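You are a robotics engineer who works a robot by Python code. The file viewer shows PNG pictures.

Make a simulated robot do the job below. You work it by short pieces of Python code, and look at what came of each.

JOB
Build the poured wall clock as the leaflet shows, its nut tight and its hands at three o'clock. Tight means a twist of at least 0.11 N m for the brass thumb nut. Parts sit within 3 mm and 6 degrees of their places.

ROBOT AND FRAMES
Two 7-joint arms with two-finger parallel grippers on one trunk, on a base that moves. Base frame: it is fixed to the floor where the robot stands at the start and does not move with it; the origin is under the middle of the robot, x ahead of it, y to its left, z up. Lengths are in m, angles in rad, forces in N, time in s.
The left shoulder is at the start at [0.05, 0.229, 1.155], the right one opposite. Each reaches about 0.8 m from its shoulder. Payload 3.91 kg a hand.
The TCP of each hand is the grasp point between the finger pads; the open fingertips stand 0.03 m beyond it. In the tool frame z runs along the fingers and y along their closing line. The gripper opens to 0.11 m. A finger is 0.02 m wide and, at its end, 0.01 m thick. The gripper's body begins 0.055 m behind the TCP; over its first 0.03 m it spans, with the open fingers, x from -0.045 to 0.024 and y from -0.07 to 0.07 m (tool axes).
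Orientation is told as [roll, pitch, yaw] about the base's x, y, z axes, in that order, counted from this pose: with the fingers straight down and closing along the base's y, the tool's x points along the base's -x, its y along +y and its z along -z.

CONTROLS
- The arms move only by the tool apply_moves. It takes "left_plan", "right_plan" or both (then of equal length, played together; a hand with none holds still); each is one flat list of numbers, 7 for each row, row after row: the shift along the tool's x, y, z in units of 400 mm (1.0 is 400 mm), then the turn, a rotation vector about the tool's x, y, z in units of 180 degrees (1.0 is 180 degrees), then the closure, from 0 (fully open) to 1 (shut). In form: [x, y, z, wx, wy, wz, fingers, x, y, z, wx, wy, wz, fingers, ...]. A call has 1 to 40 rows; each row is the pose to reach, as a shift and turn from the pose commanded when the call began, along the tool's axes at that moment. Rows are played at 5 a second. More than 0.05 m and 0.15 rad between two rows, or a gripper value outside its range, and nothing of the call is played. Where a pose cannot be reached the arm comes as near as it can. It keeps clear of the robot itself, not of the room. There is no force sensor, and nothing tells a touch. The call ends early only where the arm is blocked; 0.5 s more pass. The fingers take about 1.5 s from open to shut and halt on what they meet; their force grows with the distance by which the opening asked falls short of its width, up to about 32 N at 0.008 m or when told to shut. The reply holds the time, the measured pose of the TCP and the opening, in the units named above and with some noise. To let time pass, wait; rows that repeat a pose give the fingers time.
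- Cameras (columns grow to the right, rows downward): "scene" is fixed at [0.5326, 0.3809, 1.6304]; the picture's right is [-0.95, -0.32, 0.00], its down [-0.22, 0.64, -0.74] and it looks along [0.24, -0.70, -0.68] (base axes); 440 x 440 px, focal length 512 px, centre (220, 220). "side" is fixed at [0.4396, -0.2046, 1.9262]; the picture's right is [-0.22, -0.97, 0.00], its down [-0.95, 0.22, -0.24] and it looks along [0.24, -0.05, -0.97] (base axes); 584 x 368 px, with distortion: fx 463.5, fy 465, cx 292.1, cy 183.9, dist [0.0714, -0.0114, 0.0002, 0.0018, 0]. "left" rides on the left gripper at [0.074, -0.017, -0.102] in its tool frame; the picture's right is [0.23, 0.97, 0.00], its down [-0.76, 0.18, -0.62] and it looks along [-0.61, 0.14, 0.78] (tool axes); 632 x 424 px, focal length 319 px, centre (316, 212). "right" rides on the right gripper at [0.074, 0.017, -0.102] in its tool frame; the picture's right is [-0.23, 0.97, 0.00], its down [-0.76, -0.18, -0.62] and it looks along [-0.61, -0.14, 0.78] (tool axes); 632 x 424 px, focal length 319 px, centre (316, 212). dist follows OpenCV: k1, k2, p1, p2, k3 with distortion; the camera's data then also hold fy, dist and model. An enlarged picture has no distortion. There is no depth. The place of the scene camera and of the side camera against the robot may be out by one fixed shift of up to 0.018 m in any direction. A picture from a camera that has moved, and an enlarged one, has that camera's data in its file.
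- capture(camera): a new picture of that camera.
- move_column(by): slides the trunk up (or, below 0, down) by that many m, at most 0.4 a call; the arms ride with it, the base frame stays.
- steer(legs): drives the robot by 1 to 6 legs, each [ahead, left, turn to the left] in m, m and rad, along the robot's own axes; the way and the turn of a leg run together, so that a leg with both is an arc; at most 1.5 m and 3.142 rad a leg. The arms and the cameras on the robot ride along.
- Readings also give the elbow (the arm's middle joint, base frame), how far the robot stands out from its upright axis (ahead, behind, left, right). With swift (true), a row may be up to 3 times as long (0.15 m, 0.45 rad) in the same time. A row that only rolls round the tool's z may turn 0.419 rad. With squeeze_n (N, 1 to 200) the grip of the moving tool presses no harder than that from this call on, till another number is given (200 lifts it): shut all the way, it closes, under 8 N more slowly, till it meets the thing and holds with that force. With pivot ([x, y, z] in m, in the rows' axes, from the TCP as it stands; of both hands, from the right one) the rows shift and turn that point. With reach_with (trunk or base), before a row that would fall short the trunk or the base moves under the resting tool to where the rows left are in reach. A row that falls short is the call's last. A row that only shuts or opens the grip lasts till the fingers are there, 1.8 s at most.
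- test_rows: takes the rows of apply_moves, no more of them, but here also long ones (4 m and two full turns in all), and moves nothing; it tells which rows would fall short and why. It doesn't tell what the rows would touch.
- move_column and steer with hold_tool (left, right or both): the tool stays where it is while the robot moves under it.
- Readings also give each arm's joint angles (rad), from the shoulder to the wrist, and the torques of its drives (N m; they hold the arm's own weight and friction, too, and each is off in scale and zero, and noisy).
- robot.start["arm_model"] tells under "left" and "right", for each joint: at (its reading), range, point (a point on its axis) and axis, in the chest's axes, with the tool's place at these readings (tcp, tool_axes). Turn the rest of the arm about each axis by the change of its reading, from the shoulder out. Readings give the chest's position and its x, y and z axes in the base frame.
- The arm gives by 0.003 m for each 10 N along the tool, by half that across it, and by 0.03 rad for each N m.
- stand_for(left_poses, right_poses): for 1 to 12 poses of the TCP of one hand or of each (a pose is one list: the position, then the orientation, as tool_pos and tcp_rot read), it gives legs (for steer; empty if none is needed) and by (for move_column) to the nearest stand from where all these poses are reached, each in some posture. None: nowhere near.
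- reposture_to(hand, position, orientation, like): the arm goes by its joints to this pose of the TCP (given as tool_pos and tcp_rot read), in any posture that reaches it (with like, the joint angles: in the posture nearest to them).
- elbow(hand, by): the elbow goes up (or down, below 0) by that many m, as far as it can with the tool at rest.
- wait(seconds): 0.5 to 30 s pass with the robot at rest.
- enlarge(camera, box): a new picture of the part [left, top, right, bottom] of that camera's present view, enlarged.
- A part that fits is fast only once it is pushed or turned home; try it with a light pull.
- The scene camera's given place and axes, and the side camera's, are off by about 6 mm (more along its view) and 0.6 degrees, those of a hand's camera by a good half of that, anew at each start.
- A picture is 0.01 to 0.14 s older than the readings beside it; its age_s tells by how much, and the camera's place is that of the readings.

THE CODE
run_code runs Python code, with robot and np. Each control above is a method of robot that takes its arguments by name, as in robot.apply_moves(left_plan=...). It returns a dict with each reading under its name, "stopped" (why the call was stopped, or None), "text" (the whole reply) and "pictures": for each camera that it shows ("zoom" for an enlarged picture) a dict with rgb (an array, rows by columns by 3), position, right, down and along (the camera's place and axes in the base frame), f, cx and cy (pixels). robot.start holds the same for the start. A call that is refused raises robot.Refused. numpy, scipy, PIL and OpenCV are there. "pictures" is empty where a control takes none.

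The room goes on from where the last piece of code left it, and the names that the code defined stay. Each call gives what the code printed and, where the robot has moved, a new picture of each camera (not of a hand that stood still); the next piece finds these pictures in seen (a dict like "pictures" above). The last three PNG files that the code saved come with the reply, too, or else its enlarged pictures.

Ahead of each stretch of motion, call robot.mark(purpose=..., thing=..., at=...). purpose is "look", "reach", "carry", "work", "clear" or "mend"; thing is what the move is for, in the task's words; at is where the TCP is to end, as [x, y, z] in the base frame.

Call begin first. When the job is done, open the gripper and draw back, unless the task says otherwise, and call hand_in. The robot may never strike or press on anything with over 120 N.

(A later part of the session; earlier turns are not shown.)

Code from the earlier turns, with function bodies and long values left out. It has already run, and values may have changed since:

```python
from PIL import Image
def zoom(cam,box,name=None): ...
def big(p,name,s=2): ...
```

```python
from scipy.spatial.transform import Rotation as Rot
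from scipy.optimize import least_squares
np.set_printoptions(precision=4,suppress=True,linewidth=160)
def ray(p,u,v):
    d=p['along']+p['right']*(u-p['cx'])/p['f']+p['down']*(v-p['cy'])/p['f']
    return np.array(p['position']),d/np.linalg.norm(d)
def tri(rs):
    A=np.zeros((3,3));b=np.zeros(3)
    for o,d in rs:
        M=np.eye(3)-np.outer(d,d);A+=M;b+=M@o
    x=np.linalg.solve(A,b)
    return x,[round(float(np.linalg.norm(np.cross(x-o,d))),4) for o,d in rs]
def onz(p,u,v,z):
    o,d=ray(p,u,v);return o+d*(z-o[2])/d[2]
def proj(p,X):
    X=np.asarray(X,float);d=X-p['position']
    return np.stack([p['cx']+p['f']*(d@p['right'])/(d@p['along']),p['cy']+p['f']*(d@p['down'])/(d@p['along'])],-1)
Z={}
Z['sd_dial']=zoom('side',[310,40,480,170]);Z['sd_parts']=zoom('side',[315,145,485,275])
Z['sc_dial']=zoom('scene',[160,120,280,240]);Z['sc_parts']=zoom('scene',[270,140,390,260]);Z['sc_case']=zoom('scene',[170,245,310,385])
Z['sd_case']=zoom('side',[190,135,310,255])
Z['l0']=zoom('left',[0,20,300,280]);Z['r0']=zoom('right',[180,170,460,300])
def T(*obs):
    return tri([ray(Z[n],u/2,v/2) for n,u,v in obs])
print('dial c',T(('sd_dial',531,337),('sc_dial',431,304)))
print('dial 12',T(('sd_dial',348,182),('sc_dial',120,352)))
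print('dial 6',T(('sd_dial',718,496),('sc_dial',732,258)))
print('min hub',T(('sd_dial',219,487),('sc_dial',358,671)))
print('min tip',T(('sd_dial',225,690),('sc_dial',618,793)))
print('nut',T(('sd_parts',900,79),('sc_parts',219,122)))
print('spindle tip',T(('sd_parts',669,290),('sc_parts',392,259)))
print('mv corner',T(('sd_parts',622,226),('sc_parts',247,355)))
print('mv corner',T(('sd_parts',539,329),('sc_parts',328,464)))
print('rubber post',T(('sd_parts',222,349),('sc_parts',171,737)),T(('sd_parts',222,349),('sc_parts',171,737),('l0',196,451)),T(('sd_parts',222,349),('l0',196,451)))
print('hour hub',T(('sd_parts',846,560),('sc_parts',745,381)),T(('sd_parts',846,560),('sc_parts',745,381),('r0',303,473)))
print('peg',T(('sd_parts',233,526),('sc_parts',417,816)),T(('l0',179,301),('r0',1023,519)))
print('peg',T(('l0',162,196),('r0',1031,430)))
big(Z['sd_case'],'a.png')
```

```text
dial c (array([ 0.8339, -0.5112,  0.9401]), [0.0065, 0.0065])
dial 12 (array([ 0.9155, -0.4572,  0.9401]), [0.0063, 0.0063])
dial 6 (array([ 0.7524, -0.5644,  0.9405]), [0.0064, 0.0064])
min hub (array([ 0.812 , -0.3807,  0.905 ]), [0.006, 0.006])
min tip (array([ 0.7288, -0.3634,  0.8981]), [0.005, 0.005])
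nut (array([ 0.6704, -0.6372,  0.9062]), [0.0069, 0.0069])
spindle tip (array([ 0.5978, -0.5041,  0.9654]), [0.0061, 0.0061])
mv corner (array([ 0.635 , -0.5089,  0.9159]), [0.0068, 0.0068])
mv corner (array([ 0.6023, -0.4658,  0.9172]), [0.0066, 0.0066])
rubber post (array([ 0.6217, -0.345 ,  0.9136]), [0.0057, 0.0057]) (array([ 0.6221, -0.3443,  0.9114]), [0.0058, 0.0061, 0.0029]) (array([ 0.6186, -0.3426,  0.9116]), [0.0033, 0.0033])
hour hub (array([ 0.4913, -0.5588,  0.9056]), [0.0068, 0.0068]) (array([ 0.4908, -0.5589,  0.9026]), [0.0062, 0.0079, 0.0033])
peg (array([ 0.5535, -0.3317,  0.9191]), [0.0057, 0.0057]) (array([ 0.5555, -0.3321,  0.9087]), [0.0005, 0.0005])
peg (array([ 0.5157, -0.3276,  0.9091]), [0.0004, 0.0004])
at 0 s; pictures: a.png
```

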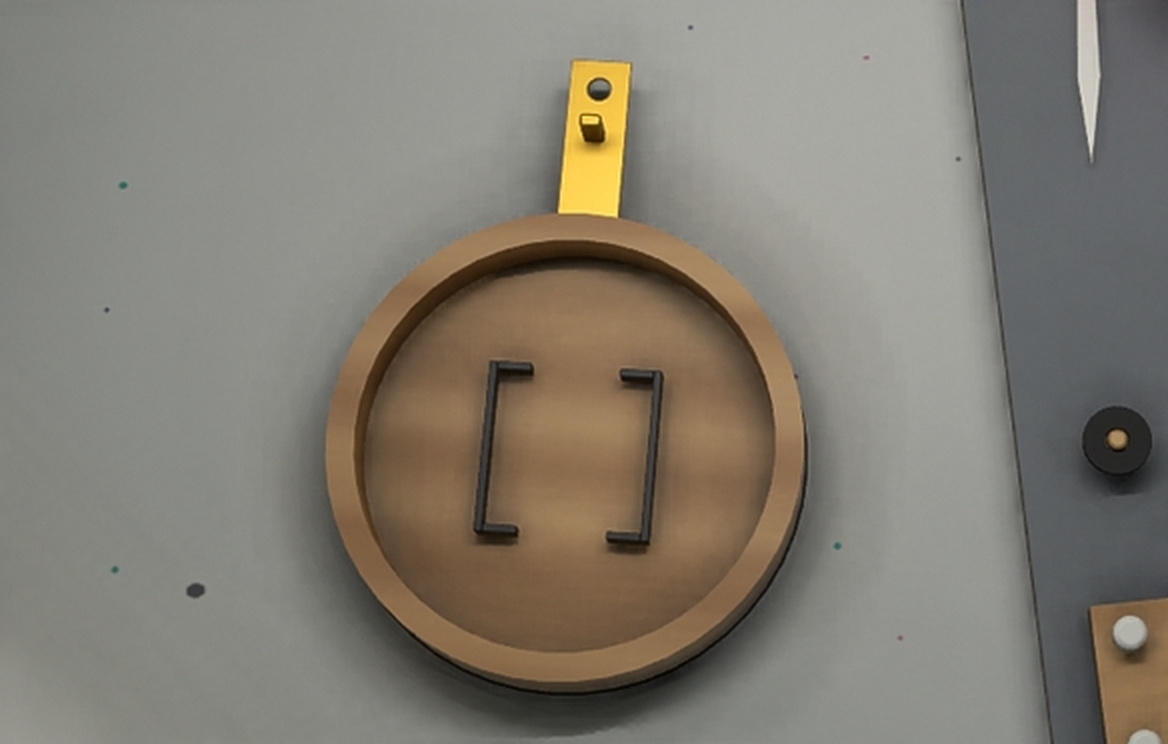

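```python
for i in range(4):
    r=robot.capture(camera='left');p=r['pictures']['left']
    print(list(r.keys()),p['position'],p['along'],p['right'])
print(r['text'])
Z['lf1']=zoom('left',[120,100,226,200]);Z['lf2']=zoom('left',[390,160,496,260])
big(Z['lf1'],'a.png',1);big(Z['lf2'],'b.png',1)
print({k:v for k,v in Z['lf1'].items() if k!='rgb'})
```

```text
['stopped', 'text', 'taken', 'pictures'] [ 0.3401 -0.0557  1.2882] [ 0.6066  0.1405 -0.7825] [-0.2278  0.9737 -0.0018]
['stopped', 'text', 'taken', 'pictures'] [ 0.3401 -0.0557  1.2882] [ 0.6066  0.1405 -0.7825] [-0.2278  0.9737 -0.0018]
['stopped', 'text', 'taken', 'pictures'] [ 0.3401 -0.0557  1.2882] [ 0.6066  0.1405 -0.7825] [-0.2278  0.9737 -0.0018]
['stopped', 'text', 'taken', 'pictures'] [ 0.3401 -0.0557  1.2882] [ 0.6066  0.1405 -0.7825] [-0.2278  0.9737 -0.0018]
taken
{'position': array([ 0.3401, -0.0557,  1.2882]), 'right': array([-0.2278,  0.9737, -0.0018]), 'down': array([0.7616, 0.1793, 0.6227]), 'along': array([ 0.6066,  0.1405, -0.7825]), 'f': 1354.1, 'cx': 922.3, 'cy': 474.9, 'age_s': 0.022}
at 0 s; pictures: a.png, b.png
```

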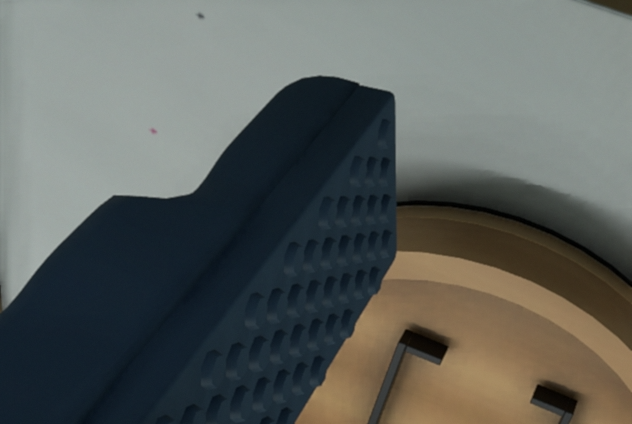

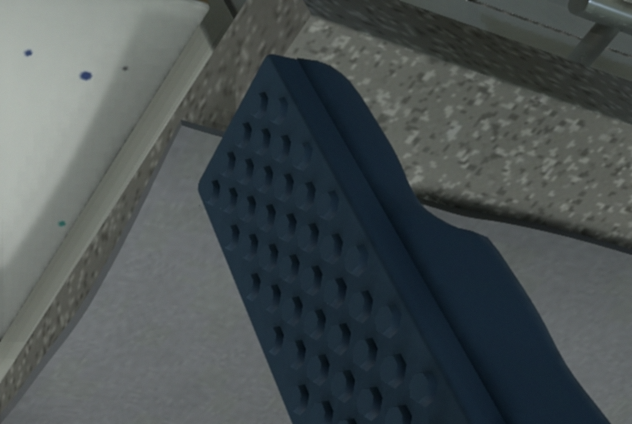

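```python
R0=np.diag([-1.,1,-1])
def Rof(rpy): return Rot.from_euler('xyz',rpy).as_matrix()@R0
def rpyof(R): return Rot.from_matrix(R@R0.T).as_euler('xyz')
S=robot.start
print(S['left_tool_pos'],S['left_tcp_rot'])
def camR(p): return np.stack([p['right'],p['down'],p['along']],1)
MNT={}
for h in ['left','right']:
    R=Rof(S[h+'_tcp_rot']);P=np.array(S[h+'_tool_pos']);p=S['pictures'][h]
    MNT[h]=(R.T@(p['position']-P),R.T@camR(p))
    print(h,MNT[h][0],MNT[h][1].T)
Z['rf1']=zoom('right',[145,160,251,260]);Z['rf2']=zoom('right',[405,105,511,205])
for n,h in [('lf1','left'),('lf2','left'),('rf1','right'),('rf2','right')]:
    R=Rof(S[h+'_tcp_rot']);P=np.array(S[h+'_tool_pos'])
    sy=-1 if n[-1]=='1' else 1
    print(n,proj(Z[n],[P+R@np.array([sx*0.01,sy*0.055,0.03]) for sx in (-1,1)]))
def enh(p,g=0.6):
    a=p['rgb'].astype(float)/255;return (255*a**g).astype(np.uint8)
Image.fromarray(np.vstack([np.hstack([enh(Z['lf1']),enh(Z['lf2'])]),np.hstack([enh(Z['rf1']),enh(Z['rf2'])])])).save('a.png')
```

```text
[0.4136, -0.0367, 1.1861] [0.001, -0.001, -0.001]
left [ 0.0734 -0.019  -0.1022] [[ 0.2288  0.9735  0.0025]
 [-0.762   0.1807 -0.6218]
 [-0.6057  0.1403  0.7832]]
right [ 0.073   0.017  -0.1014] [[-0.2268  0.9739 -0.0004]
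 [-0.762  -0.1776 -0.6227]
 [-0.6067 -0.1408  0.7823]]
lf1 [[433.214  246.1941]
 [435.195   75.1708]]
lf2 [[216.2134 176.9492]
 [291.7852  37.9845]]
rf1 [[390.4166 172.5787]
 [315.5859  32.197 ]]
rf2 [[224.9981 221.7245]
 [225.4336  48.8487]]
at 0 s; pictures: a.png
```

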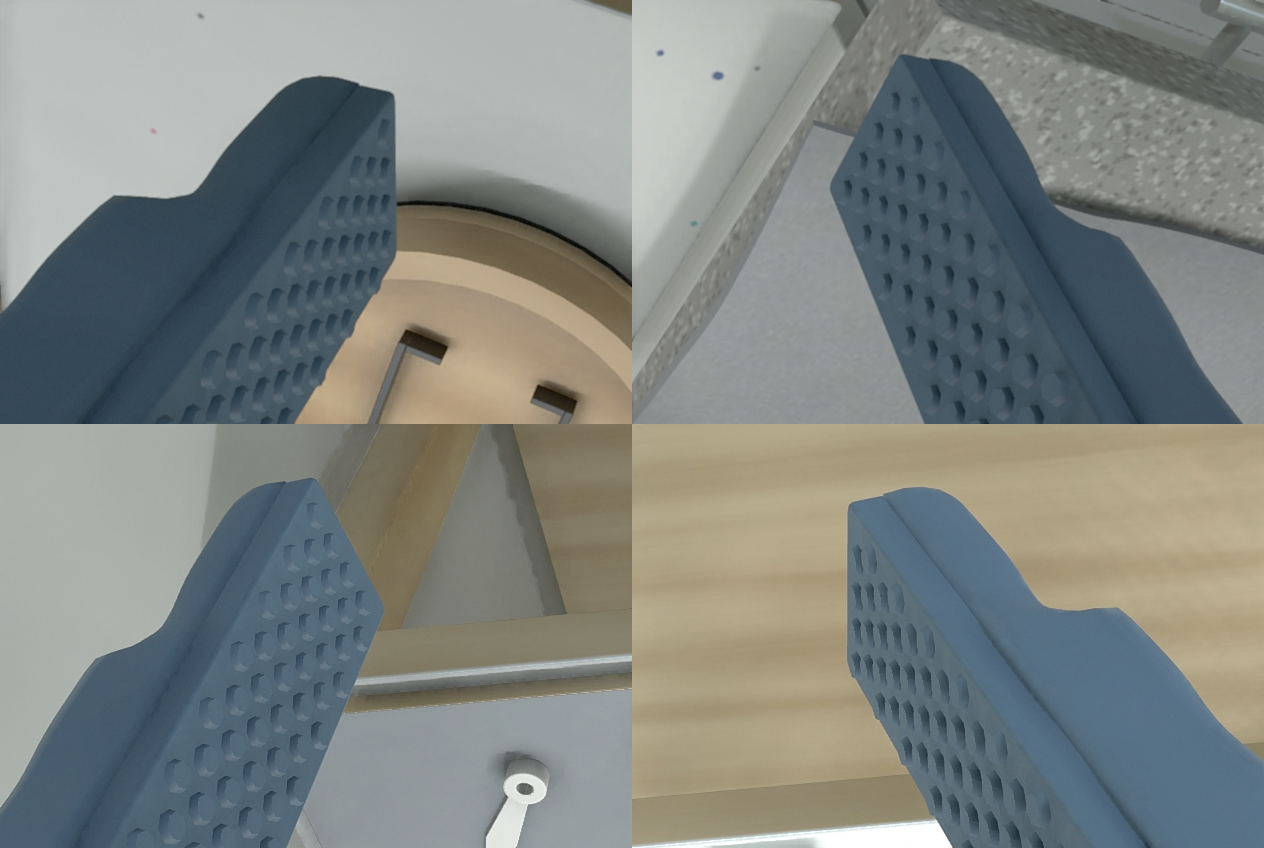

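```python
Z['sd_tab']=zoom('side',[115,140,335,305]);Z['sc_tab']=zoom('scene',[150,260,330,440]);Z['l1']=zoom('left',[200,100,430,260])
big(Z['sd_tab'],'a.png');big(Z['sc_tab'],'b.png');big(Z['l1'],'c.png')
```

```text
at 0 s; pictures: a.png, b.png, c.png
```

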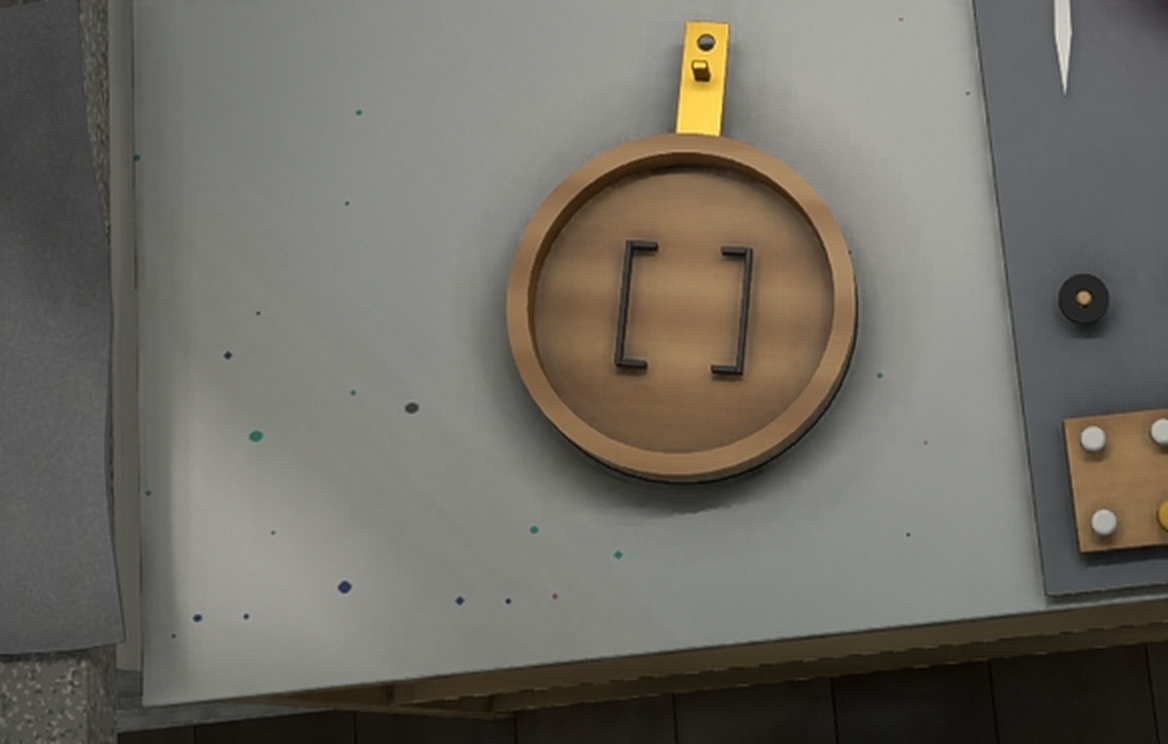

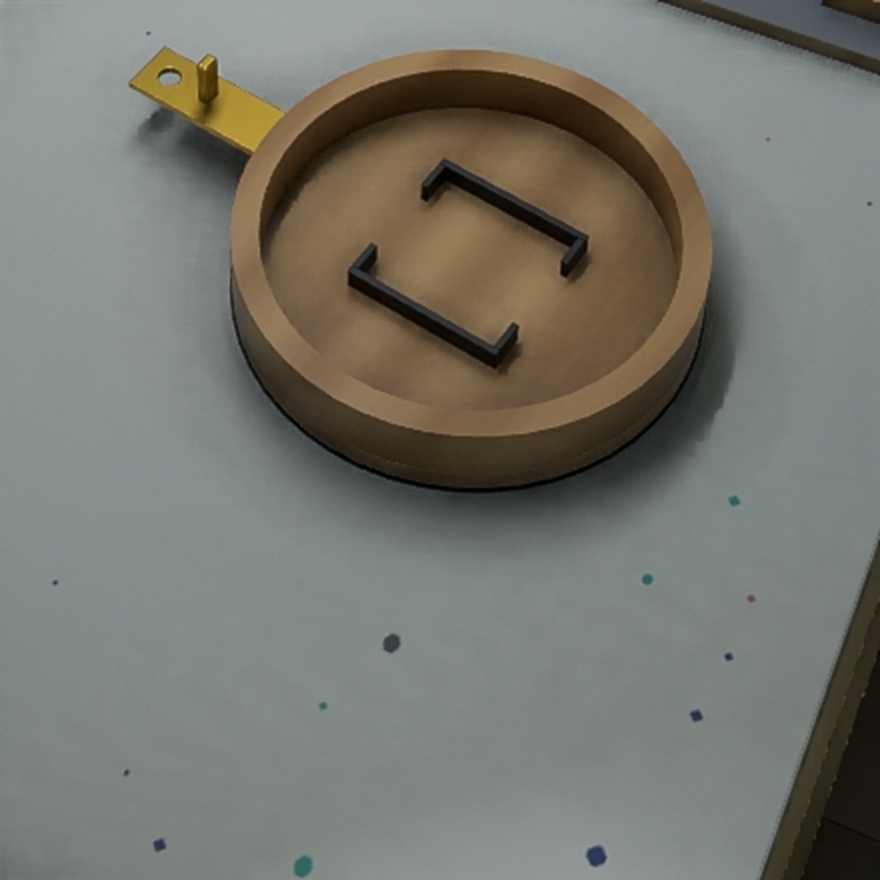

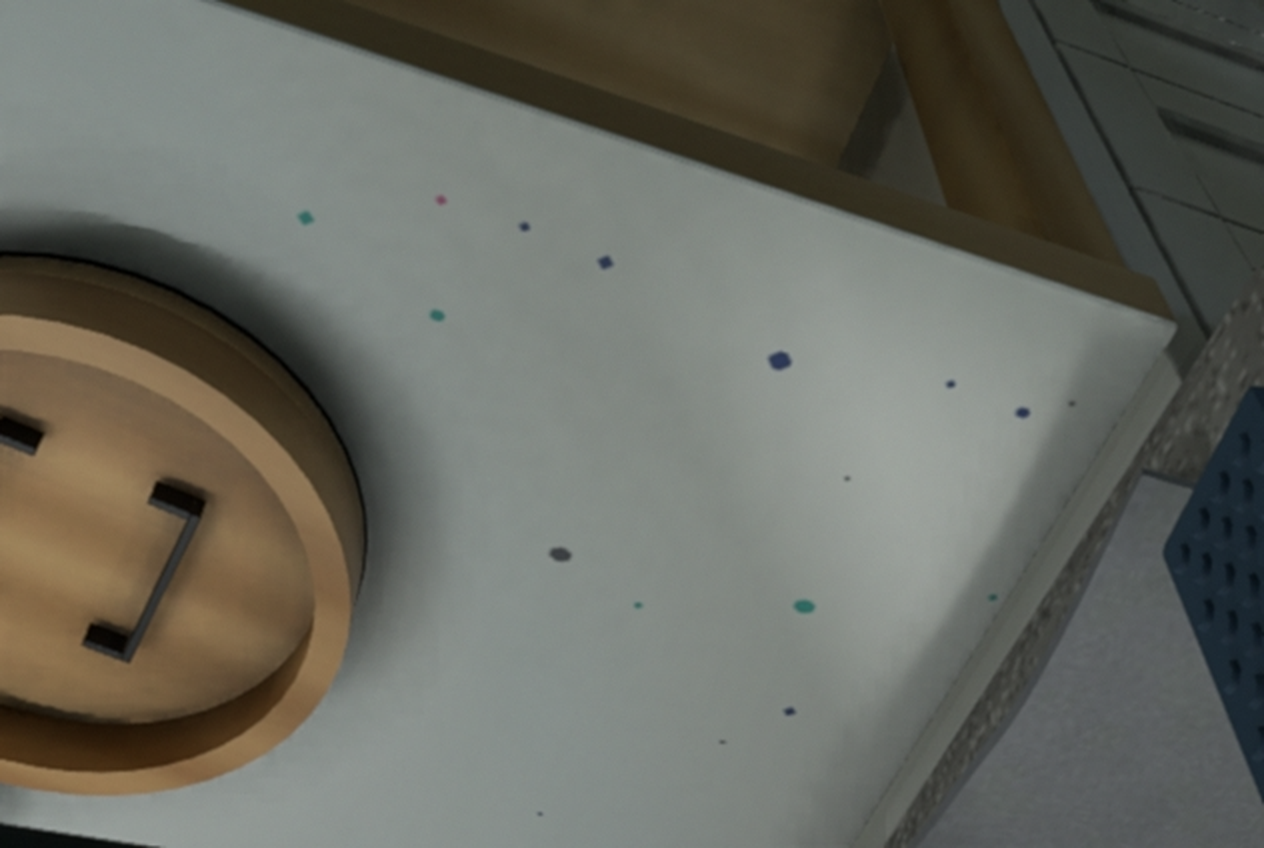

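```python
for n in Z: Z[n]['cam']={'sd':'side','sc':'scene'}.get(n[:2],'left' if n[0]=='l' else 'right')
OBS=[]  # (picture, point, u, v, sigma px)
def ob(pt,*os,s=0.7,k=2):
    for n,u,v in os: OBS.append((n,pt,u/k,v/k,s))
dots=[((618,554),(734,501),(306,218)),((534,529),(647,579),(437,315)),((555,596),(751,598),(441,200)),((508,601),(728,657),(524,226)),((460,601),(696,716),(605,262)),((344,587),(596,856),(779,360)),((412,408),(391,643),(560,554)),((353,393),(323,706),(638,605)),((256,436),(303,866),(804,606)),((228,355),(159,845),(789,711)),((258,313),(126,772),(722,742)),((347,203),(55,582),(540,814))]
for i,(a,b,c) in enumerate(dots): ob(f'tab_{i}',('sd_tab',*a),('sc_tab',*b),('l1',*c),s=0.4)
ob('tab_13',('sd_tab',908,534),('sc_tab',869,203),('l0',475,273),s=.4)
ob('tab_14',('sd_tab',926,442),('sc_tab',768,139),('l0',439,361),('r0',1238,461),s=.4)
ob('tab_15',('sd_tab',197,618),('l1',1022,412),s=.4);ob('tab_16',('sd_tab',246,616),('l1',950,384),s=.4)
ob('tab_17',('sd_dial',547,37),('sc_dial',168,79),s=.4)
sd=[(348,182),(453,124),(577,122),(690,176),(762,274),(773,392),(718,496),(611,559),(482,561),(366,502),(296,399),(290,282),(531,337)]
sc=[(120,352),(130,254),(218,175),(356,132),(511,133),(647,178),(732,258),(741,355),(664,444),(516,498),(342,496),(195,442),(431,304)]
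for i in range(13): ob(f'dial0_{i}',('sd_dial',*sd[i]),('sc_dial',*sc[i]),s=.4)
sdF=[(233,526),(322,517),(410,508),(499,498),(588,490),(677,480)];sdN=[(247,633),(336,623),(426,613),(516,604),(605,595),(695,585)]
scF=[(417,816),(453,735),(489,653),(522,578),(554,507),(585,437)];scN=[(567,862),(601,778),(632,697),(662,622),(692,547),(721,476)]
rF=[None,(918,528),(814,536),(712,545),(609,553),(508,562)];rN=[(1031,430),(921,438),(811,447),(702,457),(595,466),(489,476)]
for i in range(6):
    ob(f'pegF_{i}',('sd_parts',*sdF[i]),('sc_parts',*scF[i]),s=1);ob(f'pegN_{i}',('sd_parts',*sdN[i]),('sc_parts',*scN[i]),('r0',*rN[i]),s=1)
    if rF[i]: ob(f'pegF_{i}',('r0',*rF[i]),s=1)
ob('pegF_0',('l0',179,301),s=1);ob('pegN_0',('l0',162,196),s=1);ob('pegF_1',('l0',74,270),s=1);ob('pegN_1',('l0',50,160),s=1)
ob('rubpost',('sd_parts',222,349),('sc_parts',171,737),('l0',196,451));ob('hourhub',('sd_parts',846,560),('sc_parts',745,381),('r0',303,473),s=.5)
ob('hourtip',('sd_parts',891,421),('sc_parts',598,296),('r0',262,573))
ob('minhub',('sd_dial',219,487),('sc_dial',358,671));ob('mintip',('sd_dial',225,690),('sc_dial',618,793))
ob('nut',('sd_parts',900,79),('sc_parts',219,122));ob('spin0',('sd_parts',669,290),('sc_parts',392,259))
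ob('mv_a',('sd_parts',622,226),('sc_parts',247,355));ob('mv_b',('sd_parts',539,329),('sc_parts',328,464));ob('mv_c',('sd_parts',652,417),('sc_parts',493,428));ob('mv_d',('sd_parts',734,313),('sc_parts',412,321),s=1.5)
ob('matc',('sd_parts',174,724),('l0',285,124),('r0',1119,305),s=1.5)
ob('hang_hole',('sd_case',599,89),('sc_case',92,192));ob('lug',('sd_case',590,121),('sc_case',141,172))
ob('hang_a',('sd_case',572,60),('sc_case',40,200));ob('hang_b',('sd_case',632,63),('sc_case',86,155))
ob('cr_a',('sd_case',490,361),('sc_case',321,441));ob('cr_b',('sd_case',663,372),('sc_case',443,299));ob('cr_c',('sd_case',649,542),('sc_case',631,400));ob('cr_d',('sd_case',474,532),('sc_case',514,549))
# nominal mounts
az=np.radians(13.11);pt=np.radians(38.5)
def nommount(h):
    s=1 if h=='left' else -1
    right=np.array([s*np.sin(az),np.cos(az),0]);hh=np.array([-np.cos(az),s*np.sin(az),0])
    along=hh*np.sin(pt)+np.array([0,0,np.cos(pt)]);down=np.cross(along,right)
    return np.array([0.074,-s*0.0172,-0.102]),np.stack([right,down,along],1)
NM={h:nommount(h) for h in ['left','right']}
print(NM['left'][1].T)
def tool_of(p):
    t,Rm=NM[p['cam']];R=camR(p)@Rm.T
    U,_,Vt=np.linalg.svd(R);R=U@Vt
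    return p['position']-R@t,R
FING=[('lf1',(-.01,-.0555,.03),396,259),('lf1',(.01,-.0555,.03),395,90),('lf2',(-.01,.0555,.03),197,188),('lf2',(.01,.0555,.03),270,52),
      ('rf1',(-.01,-.0555,.03),386,184),('rf1',(.01,-.0555,.03),317,51),('rf2',(-.01,.0555,.03),215,240),('rf2',(.01,.0555,.03),216,77)]
CAMS=['scene','side','left','right'];COR={c:np.zeros(6) for c in CAMS}
def fix(p,c=None):
    c=COR[p['cam']] if c is None else c
    Rc=camR(p);Rn=Rc@Rot.from_rotvec(c[3:]).as_matrix()
    q=dict(p);q.update(position=p['position']+Rc@c[:3],right=Rn[:,0],down=Rn[:,1],along=Rn[:,2]);return q
PT={}
def bundle(verbose=True):
    names=sorted({o[1] for o in OBS});idx={n:i for i,n in enumerate(names)}
    X0=np.array([PT[n] if n in PT else tri([ray(fix(Z[o[0]]),o[2],o[3]) for o in OBS if o[1]==n])[0] for n in names])
    pics=sorted({o[0] for o in OBS});by={pn:[o for o in OBS if o[0]==pn] for pn in pics}
    arr={pn:(np.array([idx[o[1]] for o in by[pn]]),np.array([[o[2],o[3]] for o in by[pn]]),np.array([[o[4]] for o in by[pn]])) for pn in pics}
    grp=[[idx[n] for n in names if n.startswith(g)] for g in ('tab_','dial0_')]
    def res(x,split=False):
        cor={c:x[6*i:6*i+6] for i,c in enumerate(CAMS)};sh=x[24:27];X=x[27:].reshape(-1,3);out=[]
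        for pn in pics:
            i,uv,s=arr[pn];out.append(((proj(fix(Z[pn],cor[Z[pn]['cam']]),X[i])-uv)/s).ravel())
        for n,t,u,v in FING:
            P,R=tool_of(Z[n]);out.append((proj(fix(Z[n],cor[Z[n]['cam']]),P+R@np.array(t))-[u,v])/3.)
        for c,n in (('scene','sc_tab'),('side','sd_tab')):
            out.append((cor[c][:3]-camR(Z[n]).T@sh)/np.array([.005,.005,.008]));out.append(cor[c][3:]/0.008)
        for c in ('left','right'): out.append(cor[c][:3]/.003);out.append(cor[c][3:]/0.005)
        out.append(sh/.008)
        for g in grp: out.append((X[g,2]-X[g,2].mean())/0.0002)
        return out if split else np.concatenate(out)
    x0=np.concatenate([COR[c] for c in CAMS]+[np.zeros(3),X0.ravel()])
    r=least_squares(res,x0,loss='soft_l1',x_scale=0.001)
    for i,c in enumerate(CAMS): COR[c]=r.x[6*i:6*i+6]
    for n in names: PT[n]=r.x[27:].reshape(-1,3)[idx[n]]
    if verbose:
        o=res(r.x,True)
        for pn,e in zip(pics,o): print(pn,round(float(np.sqrt((e**2).mean())),2),end='; ')
        print('\nfingers',np.round(np.concatenate(o[len(pics):len(pics)+len(FING)]),1));print(COR)
bundle()
for n in PT: print(n,PT[n])
```

```text
[[ 0.2268  0.9739  0.    ]
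 [-0.7622  0.1775 -0.6225]
 [-0.6063  0.1412  0.7826]]
l0 0.55; l1 0.25; r0 0.35; sc_case 0.18; sc_dial 14.25; sc_parts 0.39; sc_tab 0.39; sd_case 0.24; sd_dial 33.42; sd_parts 0.35; sd_tab 0.45; 
fingers [ 0.2  0.7  0.1 -0.1 -0.3  0.1 -0.1 -0.9  0.8  1.3 -0.6 -0.2  0.2  0.3 -0.2 -1.4]
{'scene': array([ 0.0008,  0.006 ,  0.0048, -0.0062,  0.004 , -0.0047]), 'side': array([ 0.0016,  0.0009,  0.011 ,  0.002 , -0.0053, -0.0073]), 'left': array([ 0.0006, -0.0008,  0.0008,  0.0041,  0.0029,  0.0026]), 'right': array([-0.    , -0.0007, -0.0015,  0.0037,  0.0041, -0.0008])}
cr_a [ 0.699  -0.1283  0.8981]
cr_b [ 0.6823 -0.1885  0.8959]
cr_c [ 0.6222 -0.1712  0.8962]
cr_d [ 0.6388 -0.1112  0.8988]
dial0_0 [ 0.9144 -0.4522  0.9301]
dial0_1 [ 0.9306 -0.5     0.9301]
dial0_10 [ 0.8275 -0.4094  0.9302]
dial0_11 [ 0.8769 -0.4189  0.9301]
dial0_12 [ 0.8333 -0.5065  0.9301]
dial0_2 [ 0.9204 -0.5494  0.9301]
dial0_3 [ 0.8871 -0.5874  0.9301]
dial0_4 [ 0.8393 -0.6036  0.9301]
dial0_5 [ 0.7899 -0.5935  0.9301]
dial0_6 [ 0.7524 -0.5603  0.9301]
dial0_7 [ 0.7362 -0.5126  0.9302]
dial0_8 [ 0.7462 -0.4635  0.9302]
dial0_9 [ 0.7796 -0.4254  0.9301]
hang_a [ 0.8033 -0.1794  0.9032]
hang_b [ 0.7975 -0.2008  0.9024]
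hang_hole [ 0.7899 -0.1869  0.9036]
hourhub [ 0.4917 -0.5564  0.8952]
hourtip [ 0.54   -0.591   0.8894]
lug [ 0.7718 -0.1818  0.9247]
matc [ 0.4871 -0.2921  0.8866]
minhub [ 0.811  -0.3766  0.8949]
mintip [ 0.7273 -0.3595  0.8881]
mv_a [ 0.6351 -0.5056  0.9056]
mv_b [ 0.6023 -0.4629  0.9069]
mv_c [ 0.5598 -0.4962  0.9058]
mv_d [ 0.5916 -0.5382  0.9057]
nut [ 0.6708 -0.6331  0.8958]
pegF_0 [ 0.5528 -0.3294  0.9085]
pegF_1 [ 0.549  -0.3632  0.9083]
pegF_2 [ 0.5451 -0.3967  0.9089]
pegF_3 [ 0.5415 -0.4302  0.909 ]
pegF_4 [ 0.5375 -0.464   0.9085]
pegF_5 [ 0.5338 -0.4977  0.9088]
pegN_0 [ 0.513  -0.325   0.9089]
pegN_1 [ 0.509  -0.3585  0.909 ]
pegN_2 [ 0.5055 -0.3922  0.9088]
pegN_3 [ 0.5018 -0.426   0.9083]
pegN_4 [ 0.4979 -0.4594  0.9086]
pegN_5 [ 0.4941 -0.493   0.9089]
rubpost [ 0.621  -0.3418  0.9041]
spin0 [ 0.5979 -0.5011  0.9551]
tab_0 [ 0.5505 -0.0937  0.88  ]
tab_1 [ 0.571 -0.056  0.88 ]
tab_10 [0.7067 0.0601 0.88  ]
tab_11 [0.7533 0.0081 0.88  ]
tab_13 [ 0.5297 -0.2336  0.8799]
tab_14 [ 0.5716 -0.2517  0.8799]
tab_15 [0.5642 0.11   0.88  ]
tab_16 [0.5601 0.087  0.88  ]
tab_17 [ 0.9722 -0.6284  0.8801]
tab_2 [ 0.5375 -0.0603  0.88  ]
tab_3 [ 0.5399 -0.0379  0.8799]
tab_4 [ 0.5452 -0.015   0.88  ]
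tab_5 [0.5635 0.0383 0.88  ]
tab_6 [ 0.643  -0.0073  0.8799]
tab_7 [0.6566 0.02   0.88  ]
tab_8 [0.6456 0.0699 0.88  ]
tab_9 [0.6887 0.0778 0.8799]
at 0 s; pictures: none, as the robot has not moved
```

```python
OBS[:]=[o for o in OBS if o[1]!='tab_17'];PT.pop('tab_17');bundle()
for n in PT:
    if not n.startswith('tab') or n in('tab_0','tab_9'): print(n,PT[n])
Z['sd_all']=zoom('side',[0,0,584,368]);Z['sd_all']['cam']='side'
def OZ(n,u,v,z,k=2): return onz(fix(Z[n]),u/k,v/k,z)
for nm,uv in dict(FL=(250,601),FR=(988,521),BR=(892,42),Bmid=(610,66),leafL=(247,254),leafR=(608,219)).items(): print(nm,OZ('sd_all',*uv,0.88))
for nm,(n,u,v) in dict(matFR=('sd_parts',1078,630),matBR=('sd_dial',863,44),matBL=('sd_dial',54,121)).items(): print(nm,OZ(n,u,v,0.886))
print('cap',OZ('sd_dial',719,107,0.9))
Z['sc_d2']=zoom('scene',[160,150,233,223]);Z['sc_d2']['cam']='scene'
big(Z['sc_d2'],'a.png')
Z['sc_m']=zoom('scene',[285,155,358,228]);Z['sc_m']['cam']='scene'
big(Z['sc_m'],'b.png')
Z['sc_h']=zoom('scene',[170,255,243,328]);Z['sc_h']['cam']='scene'
big(Z['sc_h'],'c.png')
```

```text
l0 0.53; l1 0.26; r0 0.35; sc_case 0.17; sc_dial 0.32; sc_parts 0.38; sc_tab 0.32; sd_case 0.23; sd_dial 0.62; sd_parts 0.35; sd_tab 0.35; 
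fingers [ 0.2  0.7 -0.  -0.1 -0.2  0.1 -0.1 -0.9  0.8  1.  -0.6 -0.4  0.2  0.6 -0.2 -1.1]
{'scene': array([ 0.002 ,  0.0095,  0.0042, -0.0014,  0.0031, -0.0025]), 'side': array([ 0.    ,  0.0046,  0.01  ,  0.0058, -0.0031, -0.0072]), 'left': array([ 0.001 , -0.0008,  0.0008,  0.0044,  0.0008,  0.0025]), 'right': array([ 0.0005, -0.0009, -0.0015,  0.002 ,  0.0011, -0.0028])}
cr_a [ 0.6992 -0.129   0.8984]
cr_b [ 0.6824 -0.1892  0.8964]
cr_c [ 0.6223 -0.1719  0.8964]
cr_d [ 0.6389 -0.1119  0.8989]
dial0_0 [ 0.9142 -0.453   0.9324]
dial0_1 [ 0.9305 -0.501   0.9324]
dial0_10 [ 0.8271 -0.4098  0.9325]
dial0_11 [ 0.8766 -0.4195  0.9324]
dial0_12 [ 0.833  -0.5072  0.9324]
dial0_2 [ 0.9203 -0.5504  0.9325]
dial0_3 [ 0.8869 -0.5884  0.9324]
dial0_4 [ 0.839  -0.6045  0.9324]
dial0_5 [ 0.7895 -0.5943  0.9324]
dial0_6 [ 0.752  -0.5608  0.9324]
dial0_7 [ 0.7359 -0.513   0.9325]
dial0_8 [ 0.7458 -0.4638  0.9324]
dial0_9 [ 0.7792 -0.4258  0.9324]
hang_a [ 0.8034 -0.1801  0.9042]
hang_b [ 0.7976 -0.2015  0.9034]
hang_hole [ 0.79   -0.1877  0.9045]
hourhub [ 0.4915 -0.557   0.8964]
hourtip [ 0.5397 -0.5916  0.8908]
lug [ 0.7718 -0.1825  0.9255]
matc [ 0.4871 -0.2929  0.8866]
minhub [ 0.8109 -0.3774  0.8966]
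mintip [ 0.7272 -0.3603  0.8895]
mv_a [ 0.6349 -0.5063  0.9072]
mv_b [ 0.6021 -0.4635  0.9082]
mv_c [ 0.5595 -0.4968  0.907 ]
mv_d [ 0.5913 -0.5389  0.9072]
nut [ 0.6704 -0.6337  0.898 ]
pegF_0 [ 0.5527 -0.3301  0.9089]
pegF_1 [ 0.5488 -0.3639  0.9087]
pegF_2 [ 0.5449 -0.3975  0.9095]
pegF_3 [ 0.5413 -0.4309  0.9097]
pegF_4 [ 0.5373 -0.4647  0.9094]
pegF_5 [ 0.5336 -0.4984  0.9098]
pegN_0 [ 0.5129 -0.3258  0.9091]
pegN_1 [ 0.5088 -0.3593  0.9093]
pegN_2 [ 0.5054 -0.393   0.9093]
pegN_3 [ 0.5017 -0.4267  0.9089]
pegN_4 [ 0.4977 -0.4601  0.9094]
pegN_5 [ 0.4939 -0.4937  0.9098]
rubpost [ 0.621  -0.3425  0.9048]
spin0 [ 0.5975 -0.5017  0.9565]
tab_0 [ 0.5507 -0.0944  0.8796]
tab_9 [0.689  0.0771 0.8796]
FL [0.5289 0.1414 0.88  ]
FR [ 0.4408 -0.6486  0.88  ]
BR [ 1.0258 -0.7193  0.88  ]
Bmid [ 1.0684 -0.3722  0.88  ]
leafL [0.9199 0.0941 0.88  ]
leafR [ 0.8721 -0.3252  0.88  ]
matFR [ 0.447  -0.6392  0.886 ]
matBR [ 0.9521 -0.6961  0.886 ]
matBL [ 0.9913 -0.3497  0.886 ]
cap [ 0.9298 -0.6218  0.9   ]
at 0 s; pictures: a.png, b.png, c.png
```

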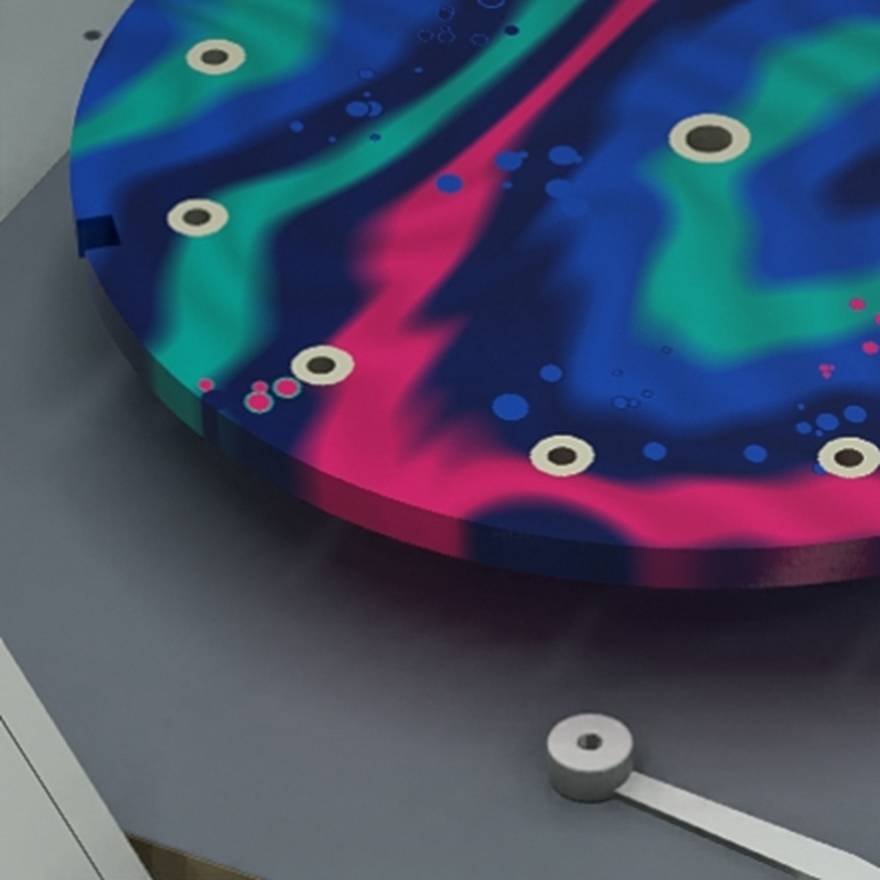

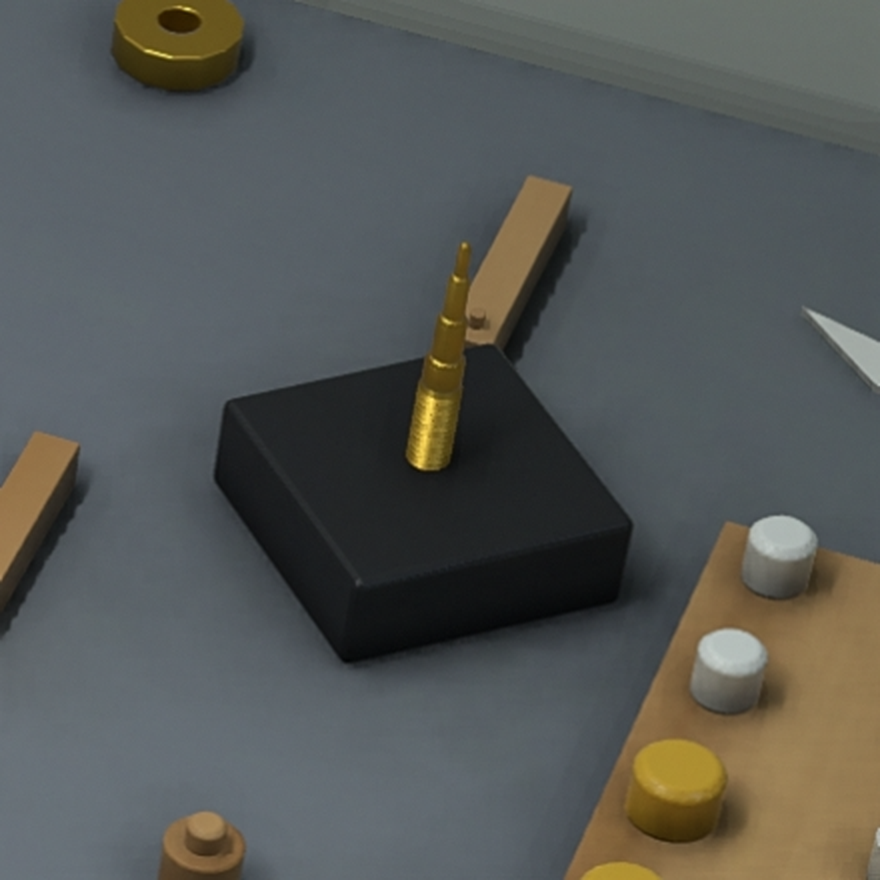

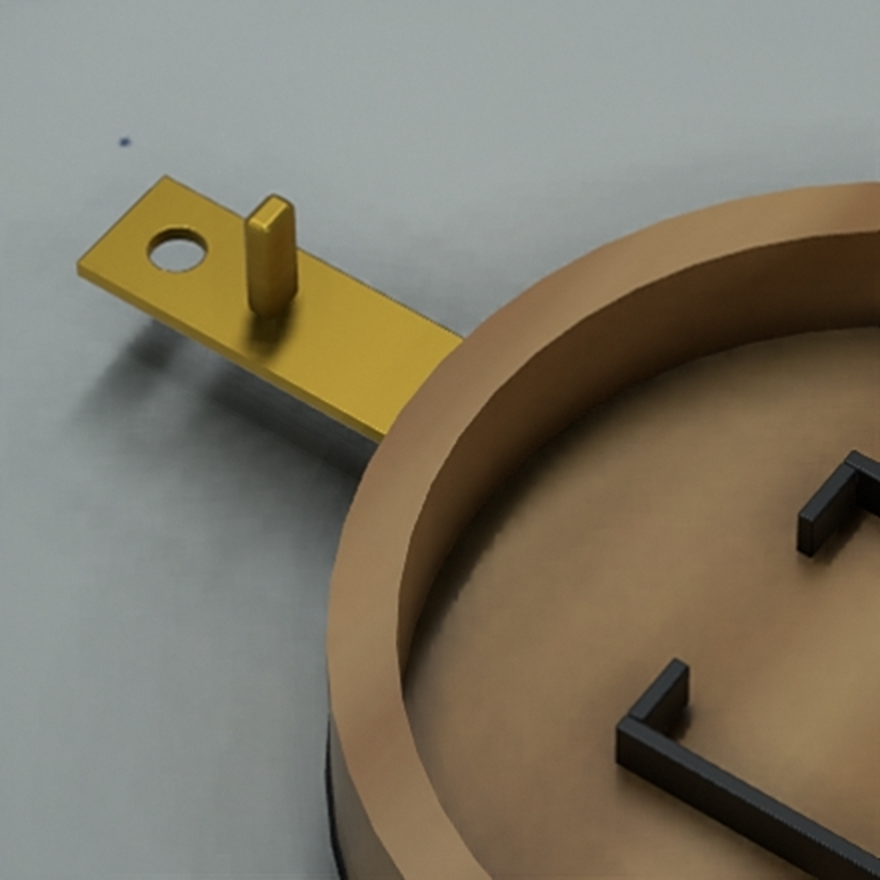

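```python
def zz(n,cam,box,save=None,s=2):
    Z[n]=zoom(cam,box);Z[n]['cam']=cam
    if save:
        im=Image.fromarray(enh(Z[n],0.7));im.resize((im.width*s,im.height*s),Image.LANCZOS).save(save)
    return Z[n]
zz('sd_g','side',[80,280,250,368],'a.png');zz('sc_g','scene',[300,180,440,380],'b.png');zz('l_all','left',[0,0,632,424],'c.png')
def hz(n,u,v,xy,k=2):
    o,d=ray(fix(Z[n]),u/k,v/k);t=np.dot(np.array(xy)-o[:2],d[:2])/np.dot(d[:2],d[:2]);return o+t*d
sp=PT['spin0'][:2]
for nm,uv in dict(tip=(465,243),s1=(459,279),s2=(452,318),s3=(444,360),s4=(438,393),base=(429,458)).items(): print(nm,hz('sc_m',*uv,sp))
print('mv bottom',hz('sc_m',347,660,PT['mv_b'][:2]),hz('sc_m',358,583,PT['mv_b'][:2]))
e=OZ('sc_d2',690,548,0.9324);print('dial edge',e,np.linalg.norm(e[:2]-PT['dial0_12'][:2]),hz('sc_d2',690,587,e[:2]))
for uv in [(670,138),(750,138),(686,138),(732,138)]: print(OZ('sc_d2',*uv,0.9324))
print('wall',OZ('sd_all',830,562,0.0),OZ('sd_all',857,740,0.0),OZ('sd_all',830,562,0.08),OZ('sd_all',857,740,0.08))
```

```text
tip [ 0.5972 -0.5017  0.957 ]
s1 [ 0.5972 -0.5017  0.949 ]
s2 [ 0.5972 -0.5017  0.9403]
s3 [ 0.5973 -0.5017  0.9307]
s4 [ 0.5973 -0.5017  0.9232]
base [ 0.5968 -0.5017  0.9082]
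mv bottom [ 0.6019 -0.4636  0.8899] [ 0.6023 -0.4635  0.908 ]
dial edge [ 0.7973 -0.3929  0.9324] 0.11971338141165214 [ 0.7973 -0.3929  0.9235]
[ 0.8398 -0.5047  0.9324]
[ 0.8257 -0.5096  0.9324]
[ 0.837  -0.5056  0.9324]
[ 0.8289 -0.5085  0.9324]
wall [ 0.434  -0.6956  0.    ] [ 0.1046 -0.6538  0.    ] [ 0.4341 -0.6751  0.08  ] [ 0.1185 -0.635   0.08  ]
at 0 s; pictures: a.png, b.png, c.png
```

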